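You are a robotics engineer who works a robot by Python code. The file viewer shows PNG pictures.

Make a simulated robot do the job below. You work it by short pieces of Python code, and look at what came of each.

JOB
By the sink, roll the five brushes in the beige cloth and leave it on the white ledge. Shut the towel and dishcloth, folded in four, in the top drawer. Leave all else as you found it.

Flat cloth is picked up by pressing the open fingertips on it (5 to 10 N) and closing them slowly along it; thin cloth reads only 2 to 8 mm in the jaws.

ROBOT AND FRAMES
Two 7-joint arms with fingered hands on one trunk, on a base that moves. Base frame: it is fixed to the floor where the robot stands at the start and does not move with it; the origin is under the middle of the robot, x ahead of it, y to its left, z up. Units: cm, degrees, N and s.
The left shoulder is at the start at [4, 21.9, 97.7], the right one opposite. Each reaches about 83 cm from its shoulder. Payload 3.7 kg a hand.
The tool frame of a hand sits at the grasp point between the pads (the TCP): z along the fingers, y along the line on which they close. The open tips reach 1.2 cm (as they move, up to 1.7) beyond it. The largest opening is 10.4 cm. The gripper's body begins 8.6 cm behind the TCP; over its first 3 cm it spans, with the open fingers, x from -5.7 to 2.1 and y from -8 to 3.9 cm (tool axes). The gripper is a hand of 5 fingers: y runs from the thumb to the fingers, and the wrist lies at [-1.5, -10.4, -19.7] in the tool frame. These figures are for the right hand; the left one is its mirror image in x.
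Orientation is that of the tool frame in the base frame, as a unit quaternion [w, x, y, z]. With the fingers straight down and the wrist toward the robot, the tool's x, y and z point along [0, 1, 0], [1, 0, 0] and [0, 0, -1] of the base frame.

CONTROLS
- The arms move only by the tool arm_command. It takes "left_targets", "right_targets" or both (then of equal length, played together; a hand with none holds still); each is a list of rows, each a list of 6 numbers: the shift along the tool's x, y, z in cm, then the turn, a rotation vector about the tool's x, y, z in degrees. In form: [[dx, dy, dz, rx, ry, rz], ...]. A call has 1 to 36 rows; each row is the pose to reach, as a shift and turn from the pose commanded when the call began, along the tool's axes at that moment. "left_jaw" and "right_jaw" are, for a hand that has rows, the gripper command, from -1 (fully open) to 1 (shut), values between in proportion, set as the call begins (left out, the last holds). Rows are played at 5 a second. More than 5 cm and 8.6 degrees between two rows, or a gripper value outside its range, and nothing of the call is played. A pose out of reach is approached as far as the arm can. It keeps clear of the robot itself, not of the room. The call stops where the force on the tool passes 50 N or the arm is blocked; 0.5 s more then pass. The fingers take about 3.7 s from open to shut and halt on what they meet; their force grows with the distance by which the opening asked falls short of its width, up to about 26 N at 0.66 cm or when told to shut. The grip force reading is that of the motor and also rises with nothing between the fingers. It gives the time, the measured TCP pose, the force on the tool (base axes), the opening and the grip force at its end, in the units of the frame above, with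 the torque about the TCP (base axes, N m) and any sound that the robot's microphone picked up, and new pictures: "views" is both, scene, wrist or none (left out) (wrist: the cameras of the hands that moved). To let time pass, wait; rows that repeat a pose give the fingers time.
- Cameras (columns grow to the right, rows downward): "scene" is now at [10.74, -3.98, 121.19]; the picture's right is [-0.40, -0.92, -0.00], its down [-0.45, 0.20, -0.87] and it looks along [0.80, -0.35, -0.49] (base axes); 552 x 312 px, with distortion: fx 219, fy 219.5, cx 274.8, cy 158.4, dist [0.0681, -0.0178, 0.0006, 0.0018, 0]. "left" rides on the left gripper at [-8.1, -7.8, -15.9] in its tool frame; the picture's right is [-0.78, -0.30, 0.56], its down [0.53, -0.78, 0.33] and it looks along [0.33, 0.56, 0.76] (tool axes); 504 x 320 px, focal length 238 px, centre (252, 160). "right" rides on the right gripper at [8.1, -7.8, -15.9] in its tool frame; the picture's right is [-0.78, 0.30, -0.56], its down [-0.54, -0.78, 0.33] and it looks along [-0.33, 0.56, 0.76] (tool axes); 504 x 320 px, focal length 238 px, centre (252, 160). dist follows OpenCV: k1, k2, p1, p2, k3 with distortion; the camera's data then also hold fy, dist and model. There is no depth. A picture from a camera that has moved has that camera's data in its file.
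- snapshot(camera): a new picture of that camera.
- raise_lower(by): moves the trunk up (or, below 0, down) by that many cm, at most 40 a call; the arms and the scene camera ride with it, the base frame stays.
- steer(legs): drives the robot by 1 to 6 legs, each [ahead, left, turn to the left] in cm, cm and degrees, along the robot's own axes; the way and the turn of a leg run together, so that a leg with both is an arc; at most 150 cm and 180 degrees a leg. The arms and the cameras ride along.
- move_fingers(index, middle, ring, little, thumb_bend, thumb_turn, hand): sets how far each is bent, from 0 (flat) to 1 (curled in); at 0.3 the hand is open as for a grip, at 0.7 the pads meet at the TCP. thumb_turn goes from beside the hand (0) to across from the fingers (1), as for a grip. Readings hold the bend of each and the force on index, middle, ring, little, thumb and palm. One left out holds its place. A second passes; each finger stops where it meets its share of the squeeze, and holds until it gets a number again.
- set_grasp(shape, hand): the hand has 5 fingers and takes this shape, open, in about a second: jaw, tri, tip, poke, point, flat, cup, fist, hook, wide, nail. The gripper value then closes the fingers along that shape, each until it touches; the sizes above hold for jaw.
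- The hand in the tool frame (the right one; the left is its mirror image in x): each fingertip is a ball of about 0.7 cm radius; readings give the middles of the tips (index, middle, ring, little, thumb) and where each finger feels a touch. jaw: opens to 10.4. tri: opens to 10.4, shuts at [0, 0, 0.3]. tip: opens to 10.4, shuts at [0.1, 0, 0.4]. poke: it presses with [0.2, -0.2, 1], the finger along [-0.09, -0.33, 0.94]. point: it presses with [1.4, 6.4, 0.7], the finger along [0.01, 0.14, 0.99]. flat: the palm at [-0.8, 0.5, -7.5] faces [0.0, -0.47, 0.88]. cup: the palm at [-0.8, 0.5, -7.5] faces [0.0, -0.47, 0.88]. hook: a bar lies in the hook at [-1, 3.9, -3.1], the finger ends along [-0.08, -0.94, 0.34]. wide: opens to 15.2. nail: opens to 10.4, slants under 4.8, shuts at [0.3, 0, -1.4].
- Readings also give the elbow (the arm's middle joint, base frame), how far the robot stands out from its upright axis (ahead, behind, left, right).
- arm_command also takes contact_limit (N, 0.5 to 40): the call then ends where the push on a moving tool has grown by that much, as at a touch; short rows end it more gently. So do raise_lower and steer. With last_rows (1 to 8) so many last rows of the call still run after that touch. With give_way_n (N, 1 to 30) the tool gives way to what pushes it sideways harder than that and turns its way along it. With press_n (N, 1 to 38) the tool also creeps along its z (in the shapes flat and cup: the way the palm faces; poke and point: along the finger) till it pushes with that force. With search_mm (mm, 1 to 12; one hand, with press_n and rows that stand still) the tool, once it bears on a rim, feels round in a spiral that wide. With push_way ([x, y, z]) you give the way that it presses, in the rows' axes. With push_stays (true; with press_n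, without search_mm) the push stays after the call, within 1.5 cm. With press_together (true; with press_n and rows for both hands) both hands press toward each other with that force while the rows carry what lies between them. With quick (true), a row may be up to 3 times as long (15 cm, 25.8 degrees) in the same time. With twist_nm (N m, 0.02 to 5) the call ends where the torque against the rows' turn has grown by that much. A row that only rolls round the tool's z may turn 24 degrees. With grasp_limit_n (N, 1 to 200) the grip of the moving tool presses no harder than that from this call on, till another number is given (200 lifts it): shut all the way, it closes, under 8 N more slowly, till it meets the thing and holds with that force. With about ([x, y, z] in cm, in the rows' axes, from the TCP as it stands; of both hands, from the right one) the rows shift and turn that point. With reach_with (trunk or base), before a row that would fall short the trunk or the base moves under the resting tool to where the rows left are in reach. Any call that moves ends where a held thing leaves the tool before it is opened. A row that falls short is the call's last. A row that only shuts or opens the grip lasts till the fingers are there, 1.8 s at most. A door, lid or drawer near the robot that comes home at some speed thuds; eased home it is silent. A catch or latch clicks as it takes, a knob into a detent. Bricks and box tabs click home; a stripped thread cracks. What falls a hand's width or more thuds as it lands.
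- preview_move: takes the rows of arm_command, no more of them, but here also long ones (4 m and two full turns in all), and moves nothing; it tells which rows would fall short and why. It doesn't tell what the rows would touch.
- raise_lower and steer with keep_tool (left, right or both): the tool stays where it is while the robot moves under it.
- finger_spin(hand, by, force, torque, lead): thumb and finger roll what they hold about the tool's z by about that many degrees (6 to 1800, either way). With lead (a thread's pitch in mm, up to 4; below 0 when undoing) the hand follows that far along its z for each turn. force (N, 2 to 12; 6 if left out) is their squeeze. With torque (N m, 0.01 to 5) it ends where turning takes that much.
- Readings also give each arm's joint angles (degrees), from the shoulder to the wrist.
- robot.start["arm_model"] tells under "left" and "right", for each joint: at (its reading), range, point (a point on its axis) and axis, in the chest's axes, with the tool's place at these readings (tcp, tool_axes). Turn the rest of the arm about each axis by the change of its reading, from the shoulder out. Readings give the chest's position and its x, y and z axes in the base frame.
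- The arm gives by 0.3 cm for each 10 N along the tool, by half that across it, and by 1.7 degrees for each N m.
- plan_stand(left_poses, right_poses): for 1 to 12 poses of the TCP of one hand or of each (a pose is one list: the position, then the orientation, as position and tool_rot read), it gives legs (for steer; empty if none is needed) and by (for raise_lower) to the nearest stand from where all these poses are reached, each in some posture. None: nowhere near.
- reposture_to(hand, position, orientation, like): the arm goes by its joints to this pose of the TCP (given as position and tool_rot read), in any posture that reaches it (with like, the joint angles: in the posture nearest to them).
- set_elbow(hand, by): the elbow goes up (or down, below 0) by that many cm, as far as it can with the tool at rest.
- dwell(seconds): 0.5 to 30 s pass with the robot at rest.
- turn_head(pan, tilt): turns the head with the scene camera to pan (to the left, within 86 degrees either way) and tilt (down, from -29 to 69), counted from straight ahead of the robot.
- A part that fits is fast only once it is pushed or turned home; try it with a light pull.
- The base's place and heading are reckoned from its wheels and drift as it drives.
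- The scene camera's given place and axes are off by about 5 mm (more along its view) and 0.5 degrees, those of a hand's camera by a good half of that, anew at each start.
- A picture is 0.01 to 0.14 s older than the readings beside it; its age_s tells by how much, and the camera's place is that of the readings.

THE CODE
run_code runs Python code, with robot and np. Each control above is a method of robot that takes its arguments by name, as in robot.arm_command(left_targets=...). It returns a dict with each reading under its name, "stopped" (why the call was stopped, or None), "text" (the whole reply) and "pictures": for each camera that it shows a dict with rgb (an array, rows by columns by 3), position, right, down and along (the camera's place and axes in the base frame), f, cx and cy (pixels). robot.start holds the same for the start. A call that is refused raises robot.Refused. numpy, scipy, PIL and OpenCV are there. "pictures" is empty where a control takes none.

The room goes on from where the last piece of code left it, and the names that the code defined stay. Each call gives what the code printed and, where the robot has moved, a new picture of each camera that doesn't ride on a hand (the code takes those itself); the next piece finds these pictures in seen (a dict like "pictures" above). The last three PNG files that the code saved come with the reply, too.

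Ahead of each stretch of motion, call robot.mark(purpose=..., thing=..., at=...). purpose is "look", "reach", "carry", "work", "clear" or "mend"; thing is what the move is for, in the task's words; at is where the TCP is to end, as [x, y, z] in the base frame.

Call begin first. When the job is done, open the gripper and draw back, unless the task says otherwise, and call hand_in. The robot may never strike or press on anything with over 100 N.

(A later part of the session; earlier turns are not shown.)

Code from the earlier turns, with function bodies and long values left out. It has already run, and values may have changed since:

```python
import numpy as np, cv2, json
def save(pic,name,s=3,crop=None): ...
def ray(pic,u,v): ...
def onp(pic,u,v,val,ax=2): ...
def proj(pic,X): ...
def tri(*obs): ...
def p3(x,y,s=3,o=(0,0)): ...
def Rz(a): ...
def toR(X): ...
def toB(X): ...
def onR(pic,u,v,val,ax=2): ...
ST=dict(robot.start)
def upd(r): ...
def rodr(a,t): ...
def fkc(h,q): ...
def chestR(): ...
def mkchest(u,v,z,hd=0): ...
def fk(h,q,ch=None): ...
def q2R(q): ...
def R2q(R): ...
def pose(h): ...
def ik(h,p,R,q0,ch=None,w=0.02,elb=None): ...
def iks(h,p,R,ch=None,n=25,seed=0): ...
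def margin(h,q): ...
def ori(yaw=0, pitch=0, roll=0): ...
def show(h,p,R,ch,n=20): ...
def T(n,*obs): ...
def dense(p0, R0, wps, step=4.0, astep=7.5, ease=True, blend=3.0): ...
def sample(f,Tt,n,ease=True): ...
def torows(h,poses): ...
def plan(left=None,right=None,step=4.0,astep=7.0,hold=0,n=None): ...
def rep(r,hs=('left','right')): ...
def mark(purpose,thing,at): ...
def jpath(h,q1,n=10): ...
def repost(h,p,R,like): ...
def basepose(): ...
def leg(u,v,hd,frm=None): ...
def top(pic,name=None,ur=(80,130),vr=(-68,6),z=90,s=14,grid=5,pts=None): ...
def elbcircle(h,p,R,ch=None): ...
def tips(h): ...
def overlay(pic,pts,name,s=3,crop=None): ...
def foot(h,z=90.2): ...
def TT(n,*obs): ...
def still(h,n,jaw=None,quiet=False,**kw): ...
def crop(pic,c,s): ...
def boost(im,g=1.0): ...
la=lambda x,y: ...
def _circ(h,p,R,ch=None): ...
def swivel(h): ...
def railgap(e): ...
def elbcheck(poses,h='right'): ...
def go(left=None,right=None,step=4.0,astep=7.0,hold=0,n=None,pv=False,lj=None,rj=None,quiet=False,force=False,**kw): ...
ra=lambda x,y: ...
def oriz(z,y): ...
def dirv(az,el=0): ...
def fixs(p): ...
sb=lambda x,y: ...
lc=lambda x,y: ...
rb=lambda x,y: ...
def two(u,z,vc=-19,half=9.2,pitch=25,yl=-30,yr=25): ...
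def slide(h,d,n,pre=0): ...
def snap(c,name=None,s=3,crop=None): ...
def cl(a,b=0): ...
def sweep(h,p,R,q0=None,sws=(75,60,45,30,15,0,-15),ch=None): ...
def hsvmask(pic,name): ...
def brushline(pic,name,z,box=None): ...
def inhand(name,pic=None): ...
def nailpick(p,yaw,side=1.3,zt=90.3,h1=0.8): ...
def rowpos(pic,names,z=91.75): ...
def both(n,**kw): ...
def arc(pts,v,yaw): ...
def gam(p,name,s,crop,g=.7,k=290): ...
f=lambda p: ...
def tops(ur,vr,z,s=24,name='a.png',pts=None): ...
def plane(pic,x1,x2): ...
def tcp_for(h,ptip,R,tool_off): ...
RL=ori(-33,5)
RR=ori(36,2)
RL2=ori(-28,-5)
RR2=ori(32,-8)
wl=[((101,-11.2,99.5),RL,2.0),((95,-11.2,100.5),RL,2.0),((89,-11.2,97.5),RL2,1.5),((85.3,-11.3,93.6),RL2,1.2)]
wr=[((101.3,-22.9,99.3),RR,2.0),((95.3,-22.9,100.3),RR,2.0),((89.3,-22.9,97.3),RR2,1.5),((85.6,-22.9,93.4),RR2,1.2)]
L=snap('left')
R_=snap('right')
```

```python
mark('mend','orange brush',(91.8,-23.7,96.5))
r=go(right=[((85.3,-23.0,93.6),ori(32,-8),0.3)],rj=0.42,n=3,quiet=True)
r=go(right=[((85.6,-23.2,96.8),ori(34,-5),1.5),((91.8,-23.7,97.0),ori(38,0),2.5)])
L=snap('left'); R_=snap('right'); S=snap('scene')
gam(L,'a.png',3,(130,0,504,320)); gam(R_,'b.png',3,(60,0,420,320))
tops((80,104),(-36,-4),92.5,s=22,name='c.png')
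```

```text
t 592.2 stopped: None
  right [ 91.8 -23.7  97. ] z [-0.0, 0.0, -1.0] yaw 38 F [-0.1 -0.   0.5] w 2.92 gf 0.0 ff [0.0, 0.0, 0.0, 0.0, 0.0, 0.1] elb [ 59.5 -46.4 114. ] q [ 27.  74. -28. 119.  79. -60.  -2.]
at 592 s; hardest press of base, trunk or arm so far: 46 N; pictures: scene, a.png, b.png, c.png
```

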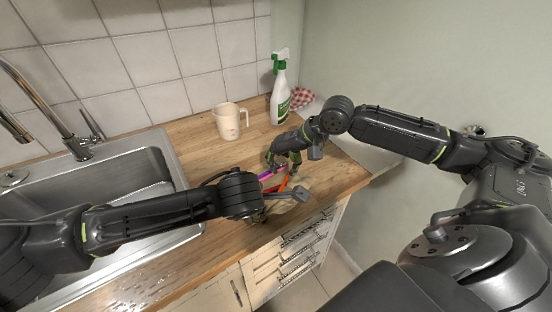

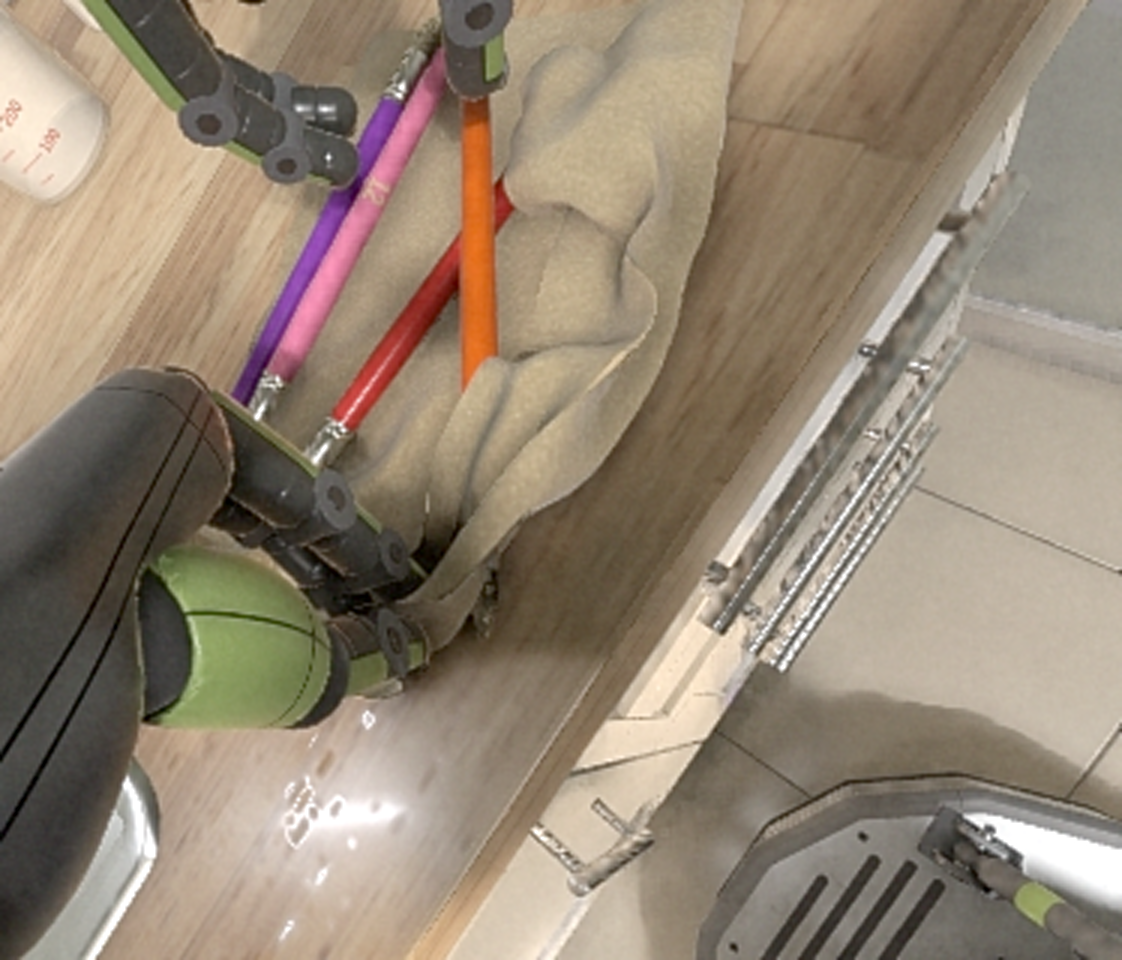

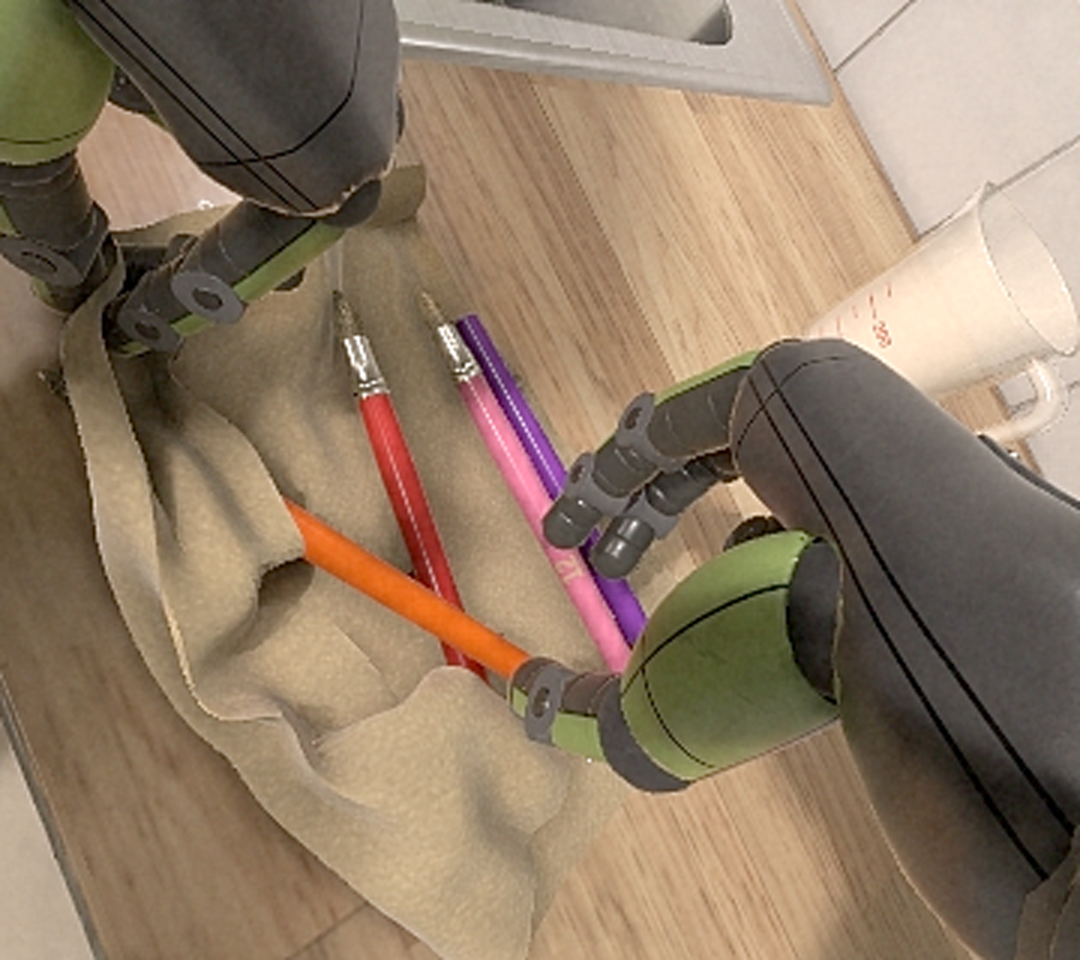

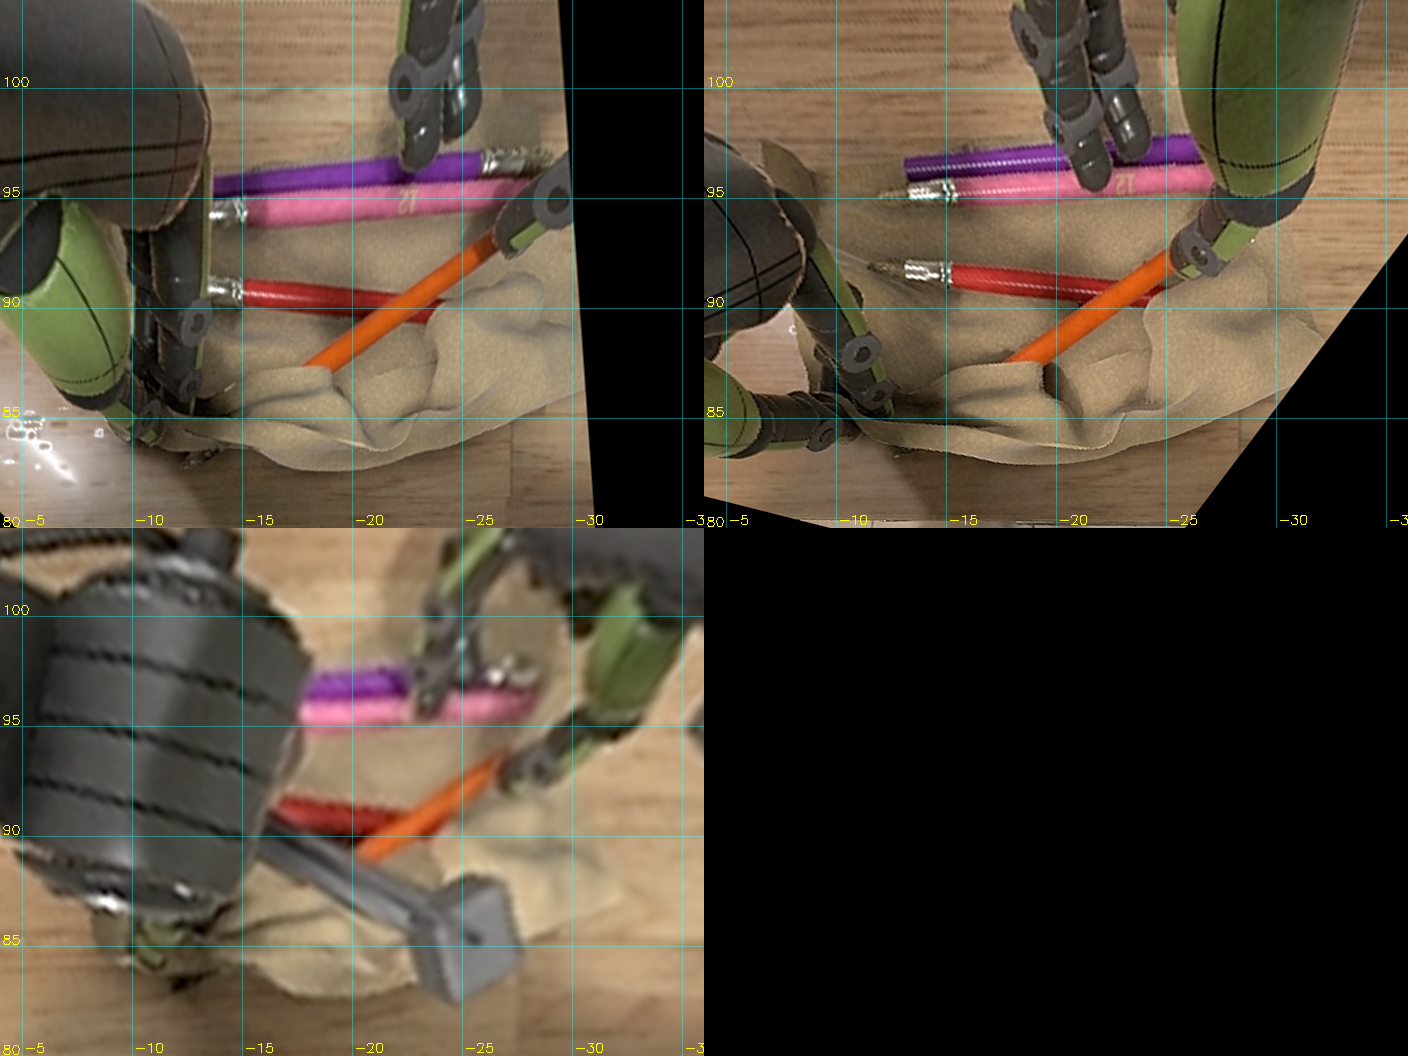

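```python
oR=(60,0)
for z in (92.8,93.2): print(z,onR(R_,*p3(320,545,3,oR),z),onR(R_,*p3(440,617,3,oR),z),onR(R_,*p3(515,665,3,oR),z))
mark('mend','orange brush',(90.3,-22.6,93.3))
r=go(right=[((90.4,-22.6,95.0),ori(34,0),1.2)],rj=0.53,quiet=True)
r=go(right=[((90.4,-22.6,93.0),ori(34,0),0.5)],contact_limit=2.0)
R_=snap('right'); gam(R_,'a.png',5,(150,120,350,280))
```

```text
92.8 [ 87.9 -19.3  92.8] [ 90.3 -22.6  92.8] [ 91.9 -25.   92.8]
93.2 [ 87.7 -19.4  93.2] [ 90.1 -22.6  93.2] [ 91.7 -25.   93.2]
t 595.1 stopped: stopped in row 5 (right hand): the force on the tool changed by as much as was asked; the commanded pose now lies on the row's line, as far along as the tool got
  right [ 90.5 -22.5  93.3] z [0.0, -0.0, -1.0] yaw 34 F [ 0.2 -0.2  0.5] w 2.52 gf 0.1 ff [0.5, 0.0, 0.1, 0.1, 0.0, 0.0] elb [ 58.6 -46.5 113.5] q [ 21.  74. -31. 123.  69. -54.   7.]
at 595 s; hardest press of base, trunk or arm so far: 46 N; pictures: scene, a.png
```

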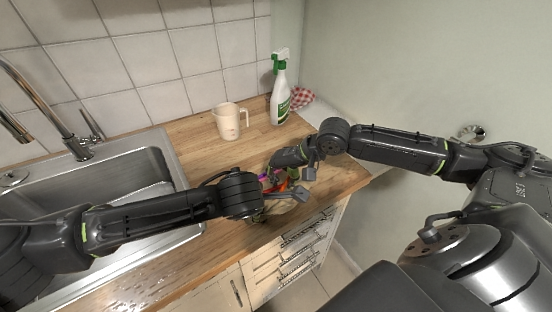

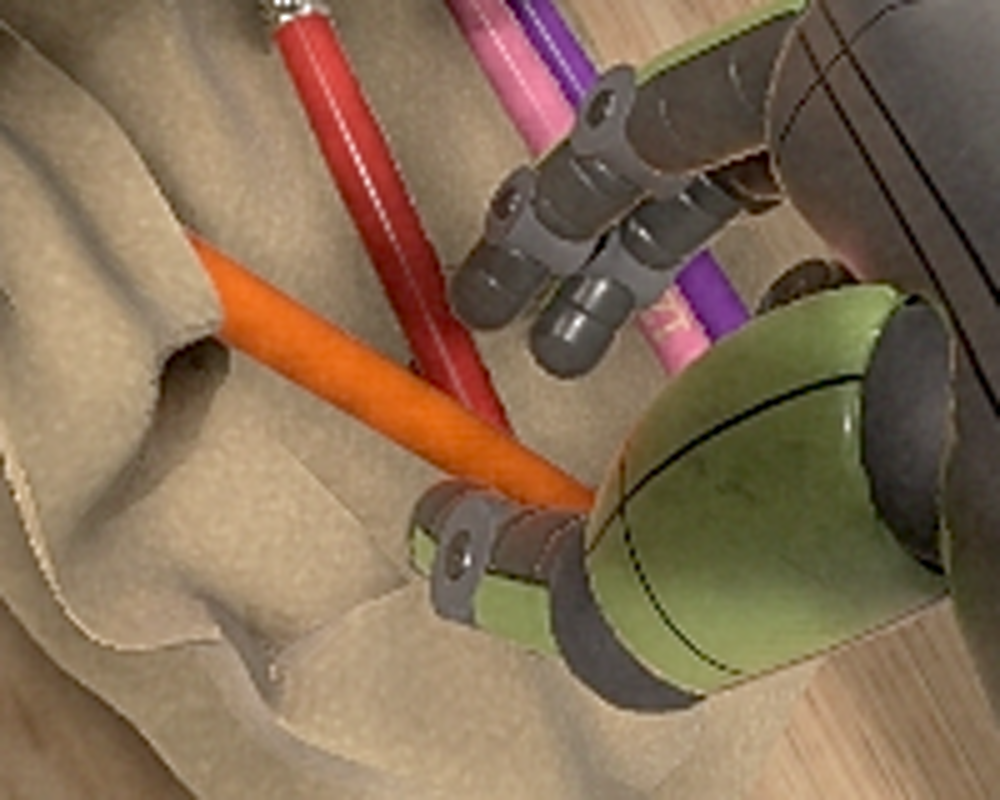

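```python
r=still('right',5,jaw=1,grasp_limit_n=7)
print(tips('right'))
R_=snap('right'); gam(R_,'a.png',5,(150,120,350,280))
if ST['right_grip_width']>0.5:
    p=pose('right')[0]; d=np.array([0.56,-0.83,0.0])
    mark('mend','orange brush',p+4.5*d+[0,0,0.3])
    r=go(right=[(p+4.5*d+[0,0,0.3],ori(34,0),0.7)])
    L=snap('left'); R_=snap('right'); gam(L,'b.png',3,(130,0,504,320)); gam(R_,'c.png',3,(0,0,360,320))
```

```text
t 598.5 stopped: None
  right [ 90.4 -22.6  93.4] z [0.0, -0.0, -1.0] yaw 34 F [-0.3  0.3  2.4] w 0.08 gf 4.8 ff [3.3, 1.4, 0.0, 0.0, 5.0, 0.0] elb [ 58.5 -46.5 113.6] q [ 21.  75. -31. 123.  69. -54.   7.]
[[ 90.3 -21.5  92.9]
 [ 91.4 -23.   93. ]
 [ 91.2 -25.1  99.6]
 [ 91.8 -26.1 100.1]
 [ 89.4 -23.3  93. ]]
at 598 s; hardest press of base, trunk or arm so far: 46 N; pictures: scene, a.png
```

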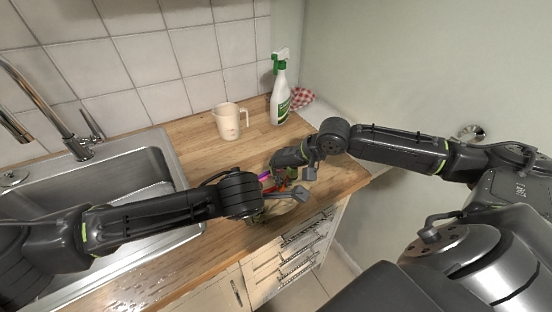

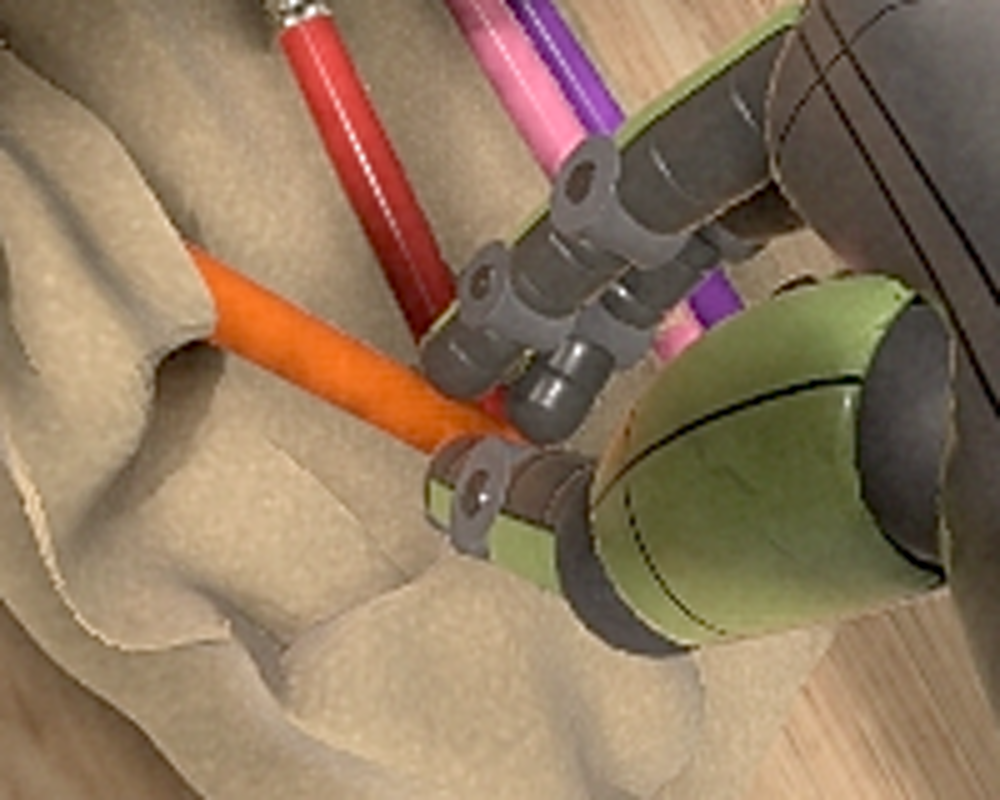

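```python
p=pose('right')[0]; d=np.array([0.56,-0.83,0.0])
mark('mend','orange brush',p+4.2*d)
r=go(right=[(p+4.2*d+[0,0,-0.1],ori(34,0),0.6)])
L=snap('left'); R_=snap('right'); gam(L,'b.png',3,(130,0,504,320)); gam(R_,'c.png',3,(0,0,360,320))
```

```text
t 600.5 stopped: None
  right [ 92.8 -26.   93.4] z [0.0, 0.0, -1.0] yaw 34 F [-1.2  1.7  6. ] w 0.08 gf 5.0 ff [3.9, 2.5, 0.0, 0.0, 5.6, 0.0] elb [ 58.7 -46.5 113.7] q [ 23.  74. -30. 114.  76. -53.  -3.]
at 601 s; hardest press of base, trunk or arm so far: 46 N; pictures: scene, b.png, c.png
```

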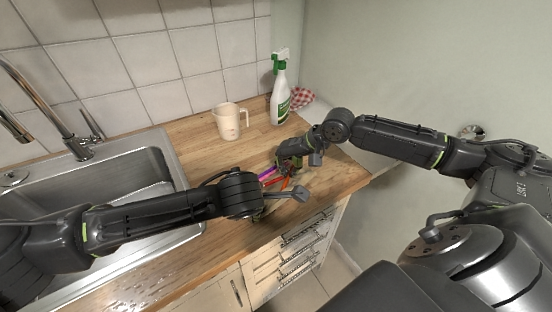

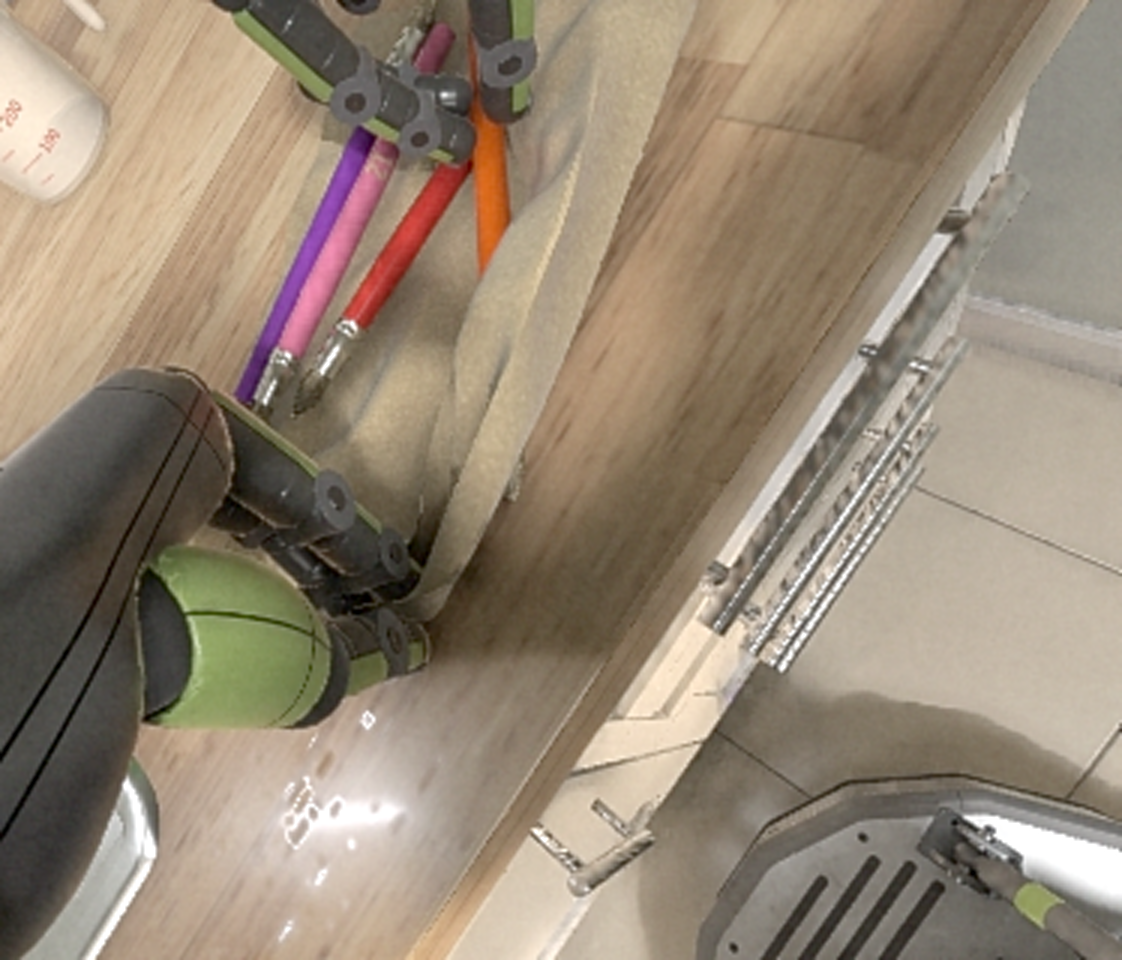

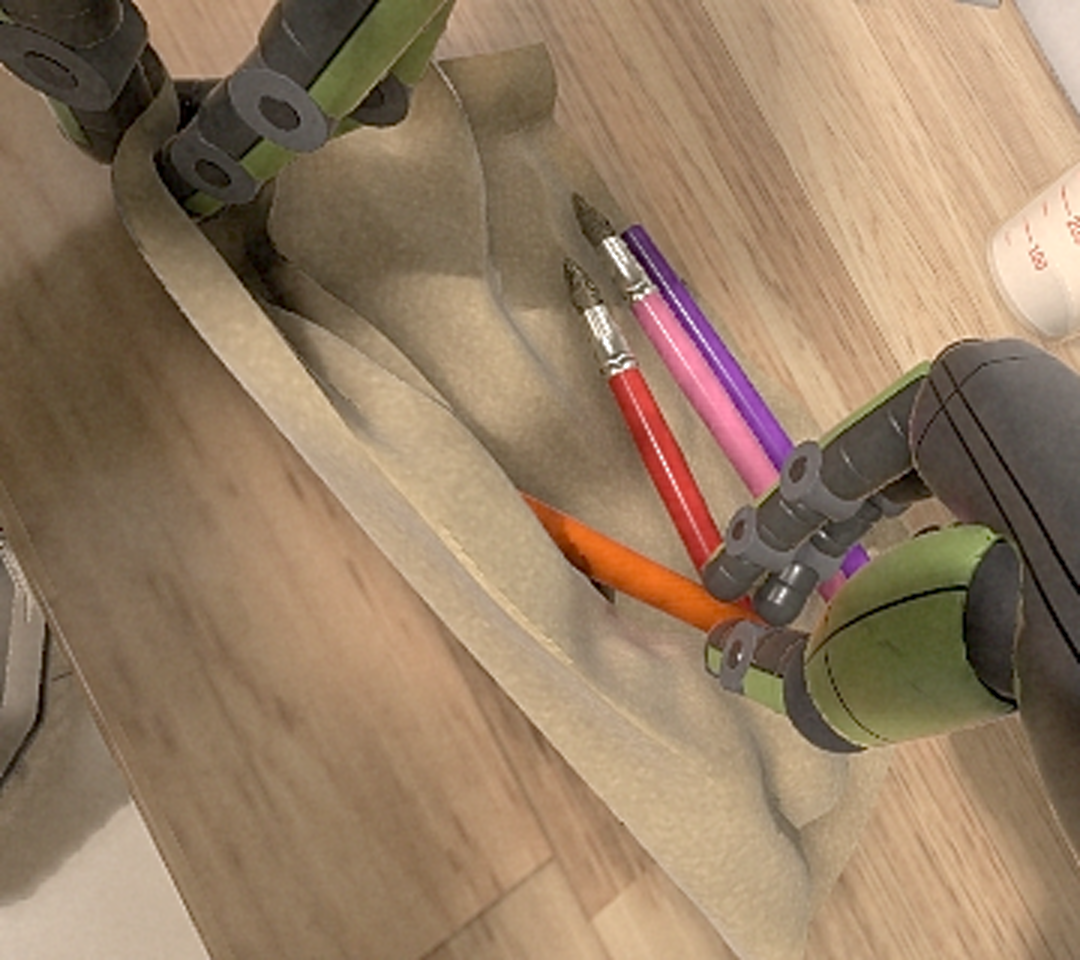

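```python
p=pose('right')[0]
mark('mend','orange brush',p+3*d)
r=go(right=[(p+0.3*d+[0,0,0.2],ori(34,0),0.3),(p+3.2*d+[0,0,0.3],ori(34,0),0.6)])
L=snap('left'); R_=snap('right'); gam(L,'b.png',3,(130,0,504,320)); gam(R_,'c.png',3,(0,0,360,320))
```

```text
t 602.5 stopped: None
  right [ 94.5 -28.6  93.7] z [0.0, 0.0, -1.0] yaw 34 F [-1.1  1.7  3.7] w 0.06 gf 5.2 ff [2.2, 1.5, 0.1, 0.1, 3.4, 0.0] elb [ 59.3 -46.4 113.5] q [ 25.  74. -29. 108.  81. -55. -10.]
at 603 s; hardest press of base, trunk or arm so far: 46 N; pictures: scene, b.png, c.png
```

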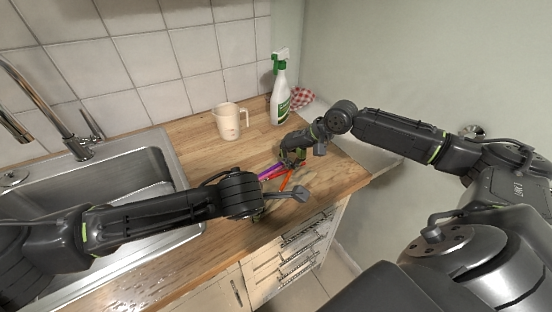

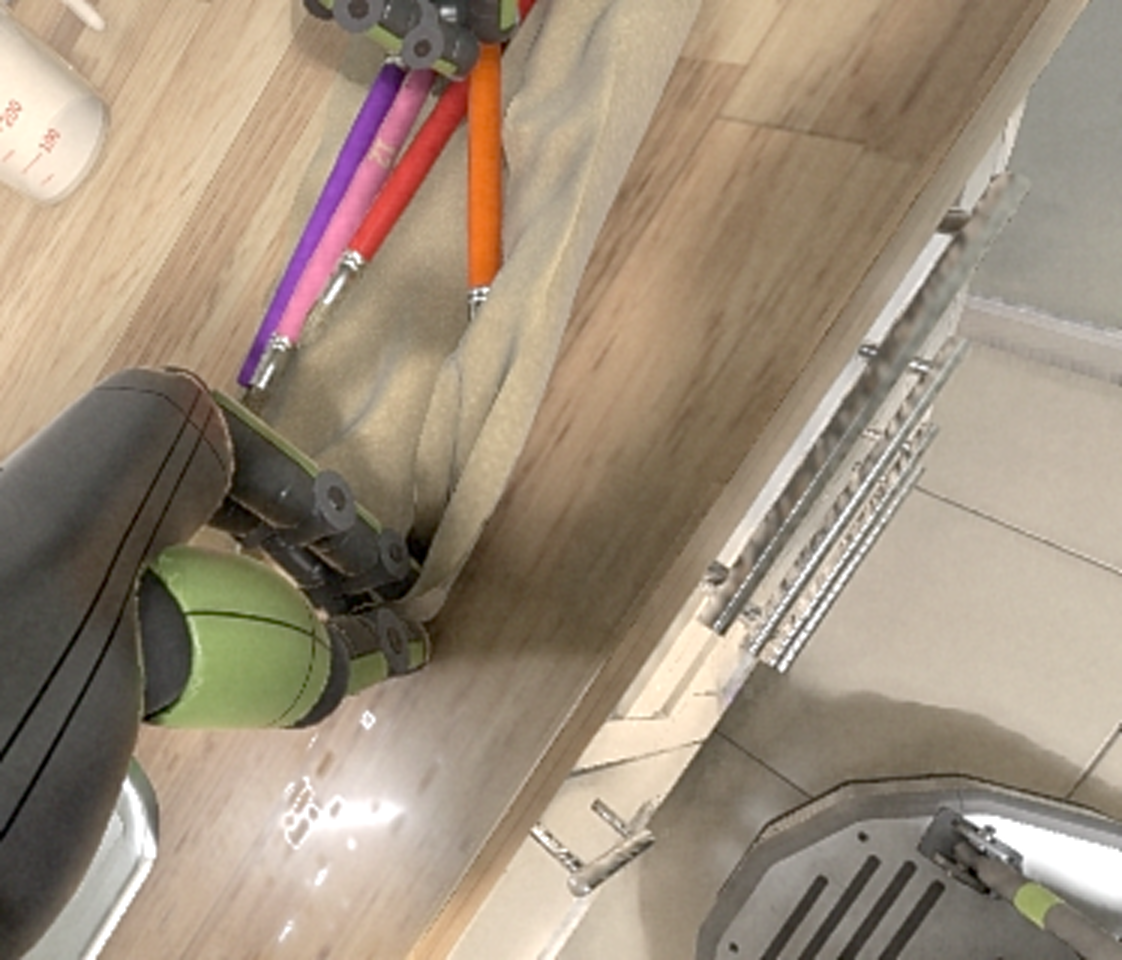

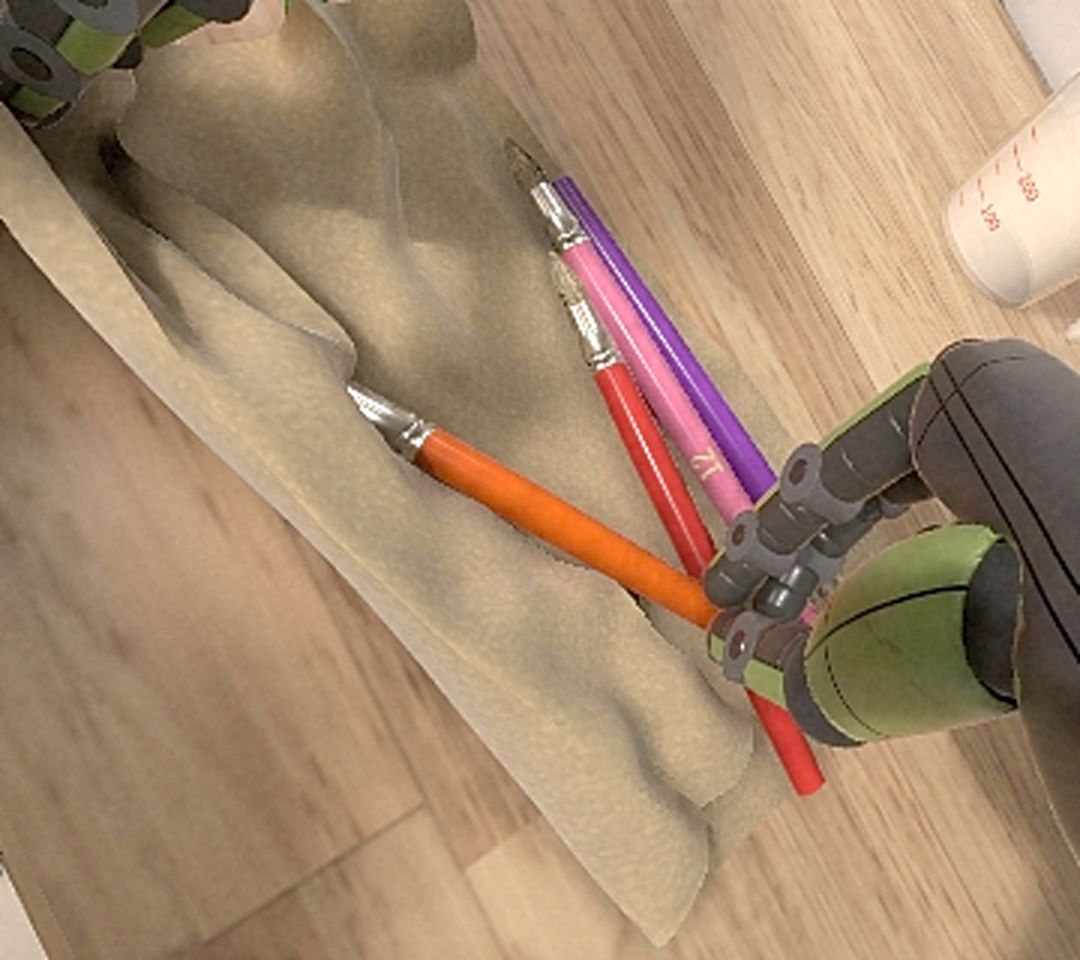

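```python
mark('mend','beige cloth',(99,-30,97))
pl,pr=pose('left')[0],pose('right')[0]
r=go(left=[(pl+[0,0,0.2],ori(-28,-5),0.1)],right=[(pr+[0,0,0.2],ori(34,0),0.1)],lj=0.45,rj=0.55,n=4,quiet=True)
r=go(left=[(pl+[-0.5,0,4],ori(-28,-3),1.5),((96,-7.5,99),ori(-28,0))],right=[(pr+[0,0,3.5],ori(34,0),1.5),((99,-31,99),ori(30,0))],quiet=True)
L=snap('left'); R_=snap('right'); S=snap('scene')
gam(L,'a.png',3,(130,0,504,320)); gam(R_,'b.png',3,(0,0,360,320))
tops((80,106),(-40,2),91.6,s=18,name='c.png')
```

```text
at 607 s; hardest press of base, trunk or arm so far: 46 N; pictures: scene, a.png, b.png, c.png
```

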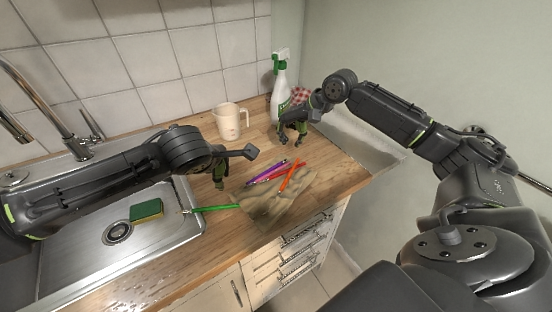

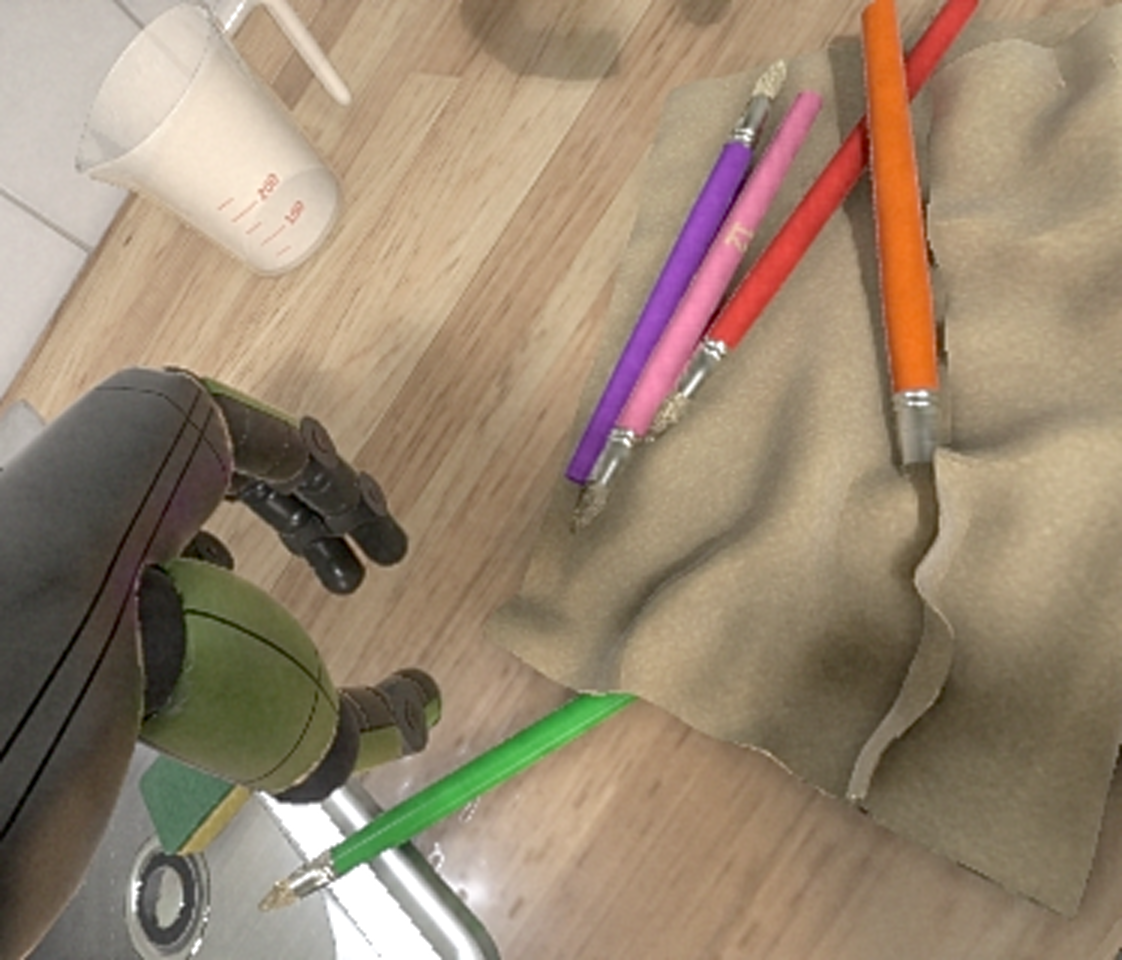

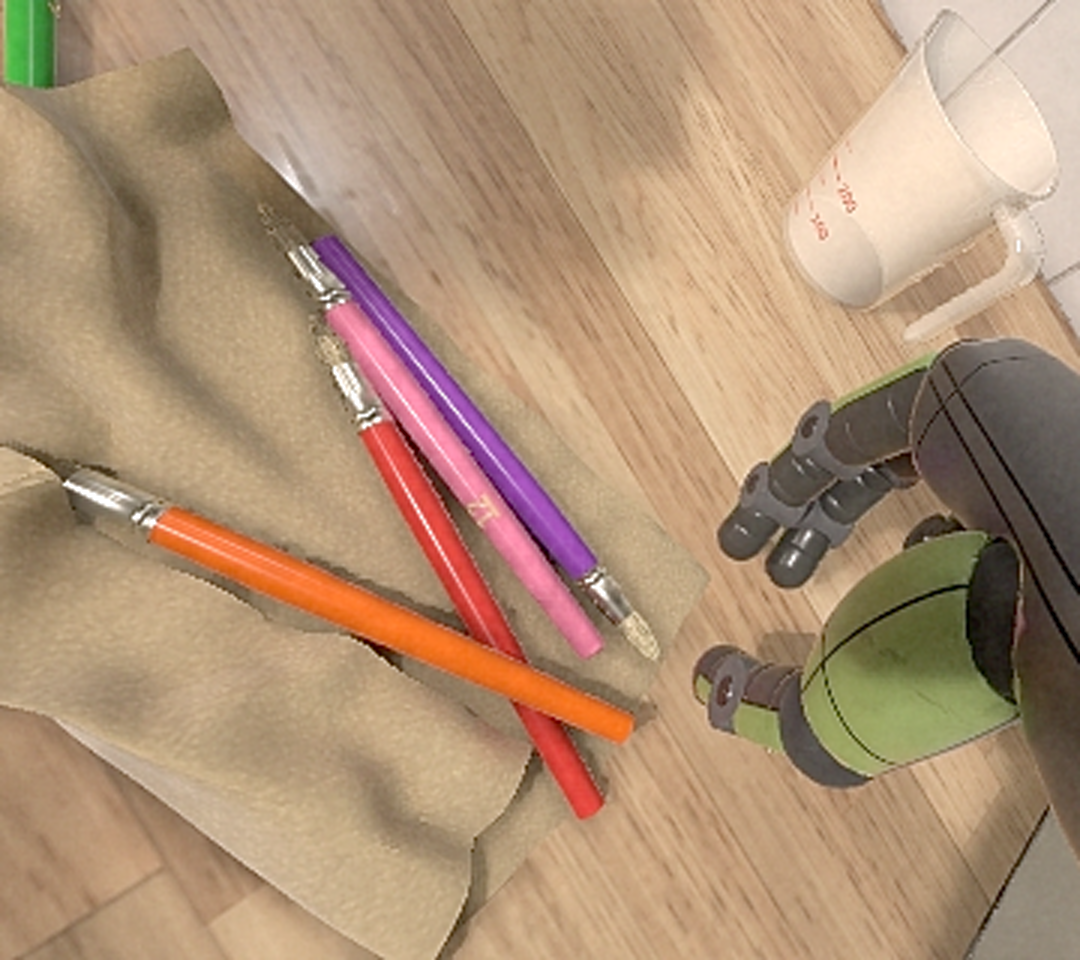

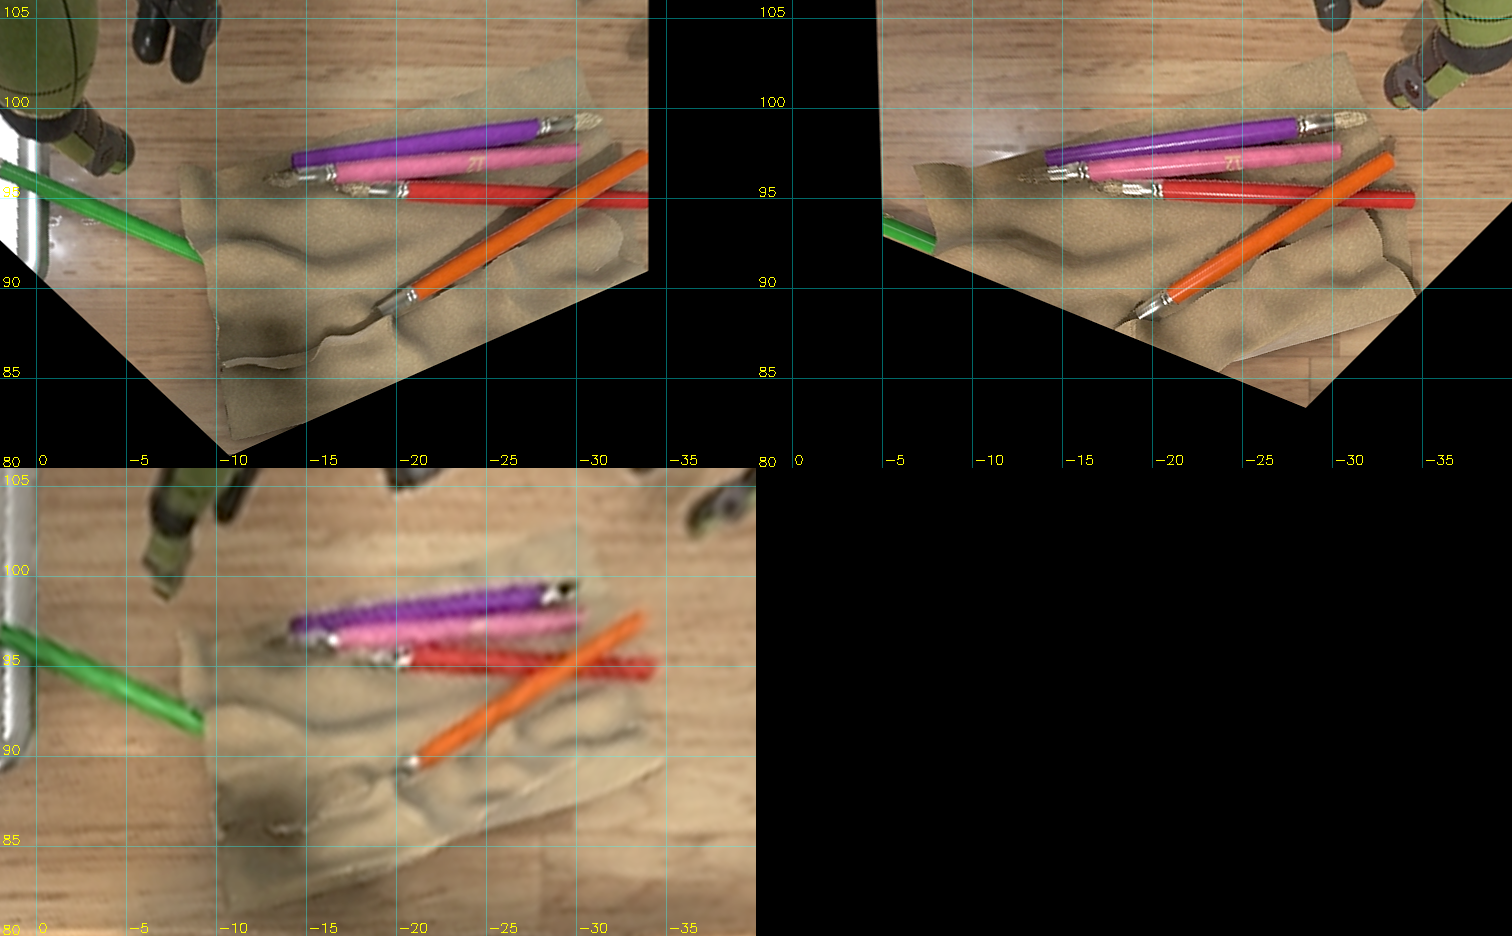

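```python
RL=ori(-20,25); RR=ori(15,25); offT=(0,-1.35,0.3)
def th(p,R): return np.array(p,float)-R@np.array(offT)
a_l,a_r=np.array([95.2,-9.9]),np.array([101.3,-28.4])
b_l,b_r=np.array([109.3,-8.8]),np.array([109.6,-28.3])
go(left=[(th((*a_l,92),RL),RL),(th((*b_l,92),RL),RL)],right=[(th((*a_r,92),RR),RR),(th((*b_r,92),RR),RR)],pv=True)
mark('mend','beige cloth',th((*b_r,92),RR))
r=go(left=[(th((*a_l,95),RL),RL),(th((*a_l,92.5),RL),RL,1.2)],right=[(th((*a_r,95),RR),RR),(th((*a_r,92.4),RR),RR,1.2)],lj=0.8,rj=0.8,hold=1)
print(tips('left')[4],tips('right')[4])
L=snap('left'); R_=snap('right')
gam(L,'a.png',4,(160,120,410,320)); gam(R_,'b.png',4,(100,100,350,300))
```

```text
swivel, rail gap now, with drift: (70, np.float64(6.9), np.float64(6.9))
9 rows: every row is in reach
t 608.9 stopped: None
  left [ 96.2 -10.4  93.3] z [0.4, -0.15, -0.9] yaw -20 F [-1.3 -0.1 -0.6] w 1.0 gf 0.1 ff [0.0, 0.1, 0.0, 0.0, 0.0, 0.0] elb [ 83.5  26.2 111.4] q [  72.    1. -101.   99.    7.  -78.   93.]
  right [102.4 -28.2  93.2] z [0.41, 0.11, -0.91] yaw 15 F [-0.1  0.1  1. ] w 1.12 gf 0.0 ff [0.0, 0.0, 0.0, 0.1, 0.0, 0.1] elb [ 58.  -44.4 107.8] q [ 10.  64. -20. 108.  46. -30.  20.]
[ 95.2 -10.1  92.4] [101.4 -28.4  92.4]
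at 609 s; hardest press of base, trunk or arm so far: 46 N; pictures: scene, a.png, b.png
```

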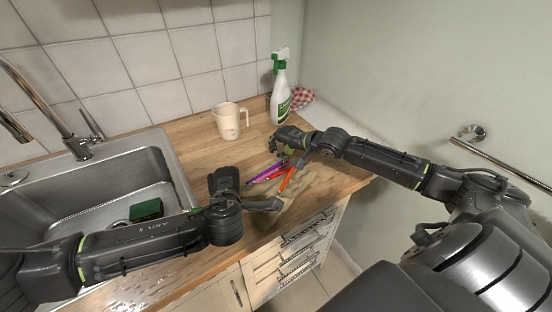

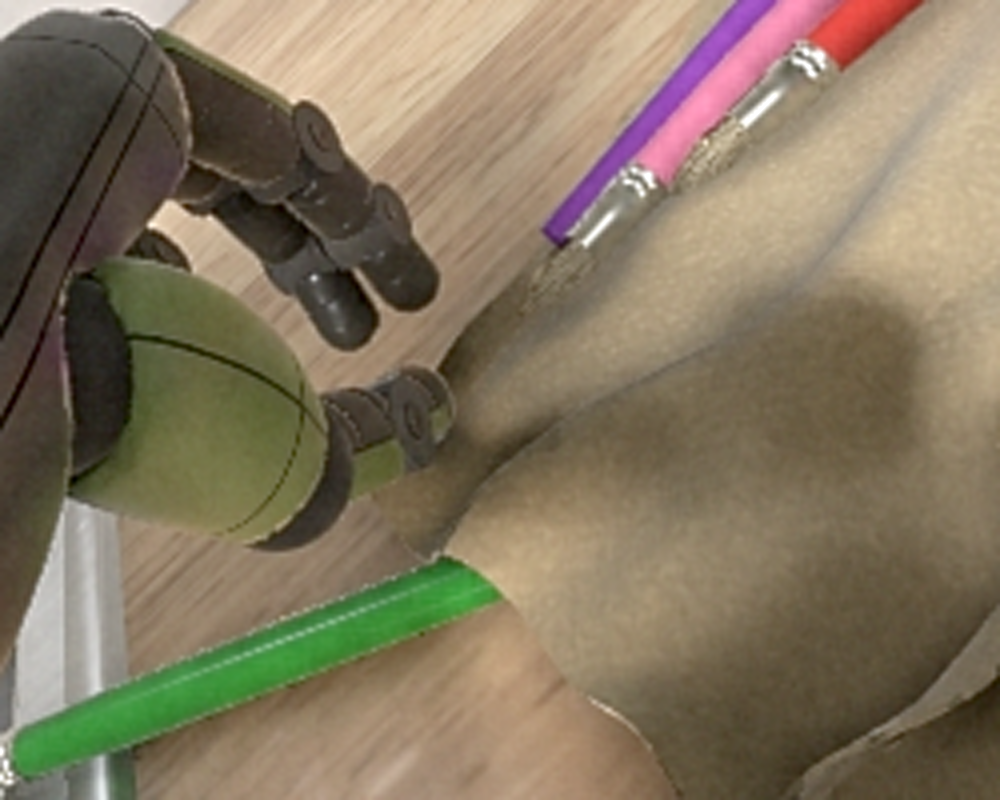

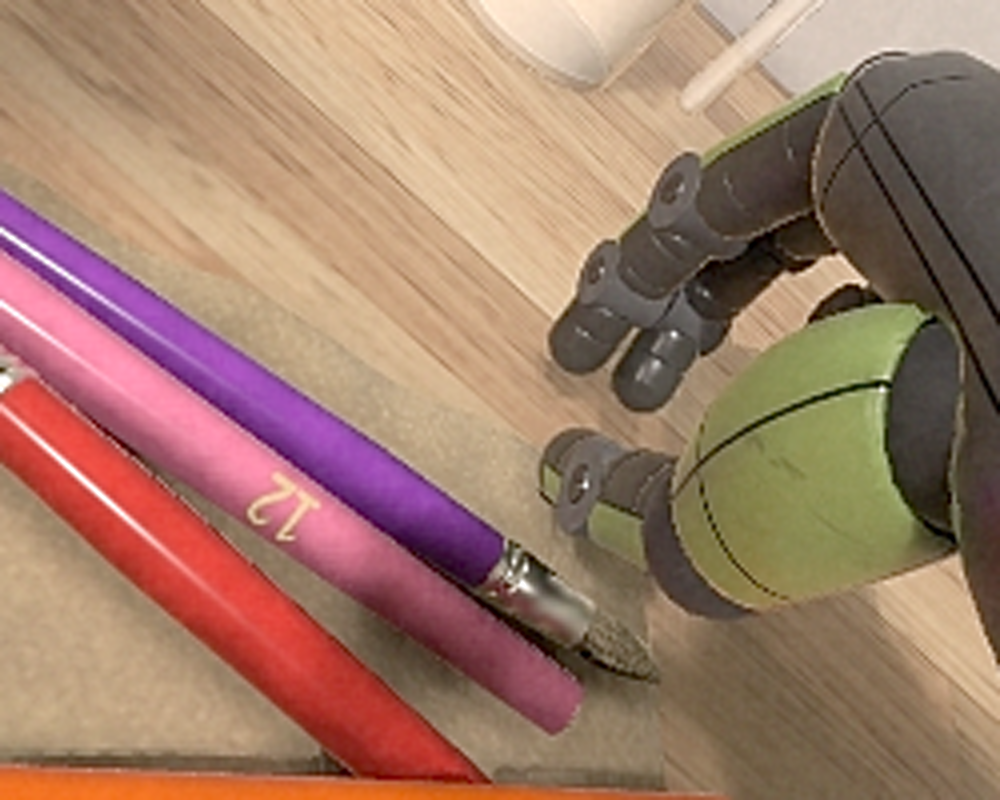

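```python
pw=[0,-float(np.sin(np.radians(25))),float(np.cos(np.radians(25)))]
r=go(left=[(pose('left')[0]+[0,0,-0.35],RL,0.4)],right=[(pose('right')[0]+[0,0,-0.3],RR,0.4)],quiet=True)
r=both(3,press_n=4,push_way=pw); rep(r)
n=15
dl=np.r_[b_l-tips('left')[4][:2],0]; dr=np.r_[b_r-tips('right')[4][:2],0]
r=upd(robot.arm_command(left_targets=slide('left',dl,n),right_targets=slide('right',dr,n),press_n=4,push_way=pw)); rep(r)
L=snap('left'); R_=snap('right'); S=snap('scene')
save(L,'a.png',2) if False else None
gam(L,'a.png',2,(0,0,504,320)); gam(R_,'b.png',2,(0,0,504,320))
tops((84,116),(-40,4),91.6,s=17,name='c.png')
```

```text
t 611.5 stopped: None
  left [ 96.1 -10.3  92.5] z [0.4, -0.15, -0.9] yaw -20 F [-2.2  0.3  2.7] w 1.06 gf 0.0 ff [0.0, 0.0, 0.1, 0.0, 3.5, 0.0] elb [ 83.3  26.1 110.8] q [  71.    1. -101.   98.    6.  -78.   93.]
  right [102.4 -28.1  92.8] z [0.41, 0.11, -0.91] yaw 15 F [-0.2  0.2  0.8] w 1.12 gf 0.2 ff [0.0, 0.0, 0.0, 0.1, 0.1, 0.0] elb [ 58.  -44.3 107.5] q [ 10.  64. -20. 107.  46. -28.  19.]
t 615.1 stopped: None
  left [110.1  -9.2  92.6] z [0.4, -0.15, -0.91] yaw -20 F [-2.9  0.1  3. ] w 1.06 gf 0.0 ff [0.1, 0.0, 0.0, 0.0, 4.0, 0.1] elb [ 83.7  25.4 112. ] q [ 73.  -0. -96.  71.  12. -53.  82.]
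  right [110.5 -28.1  92.7] z [0.41, 0.11, -0.9] yaw 15 F [-0.5  0.3  3.2] w 1.1 gf 0.3 ff [0.0, 0.0, 0.1, 0.0, 0.5, 0.0] elb [ 64.9 -41.  105.5] q [ 30.  53. -32.  89.  56. -31.   4.]
at 616 s; hardest press of base, trunk or arm so far: 46 N; pictures: scene, a.png, b.png, c.png
```

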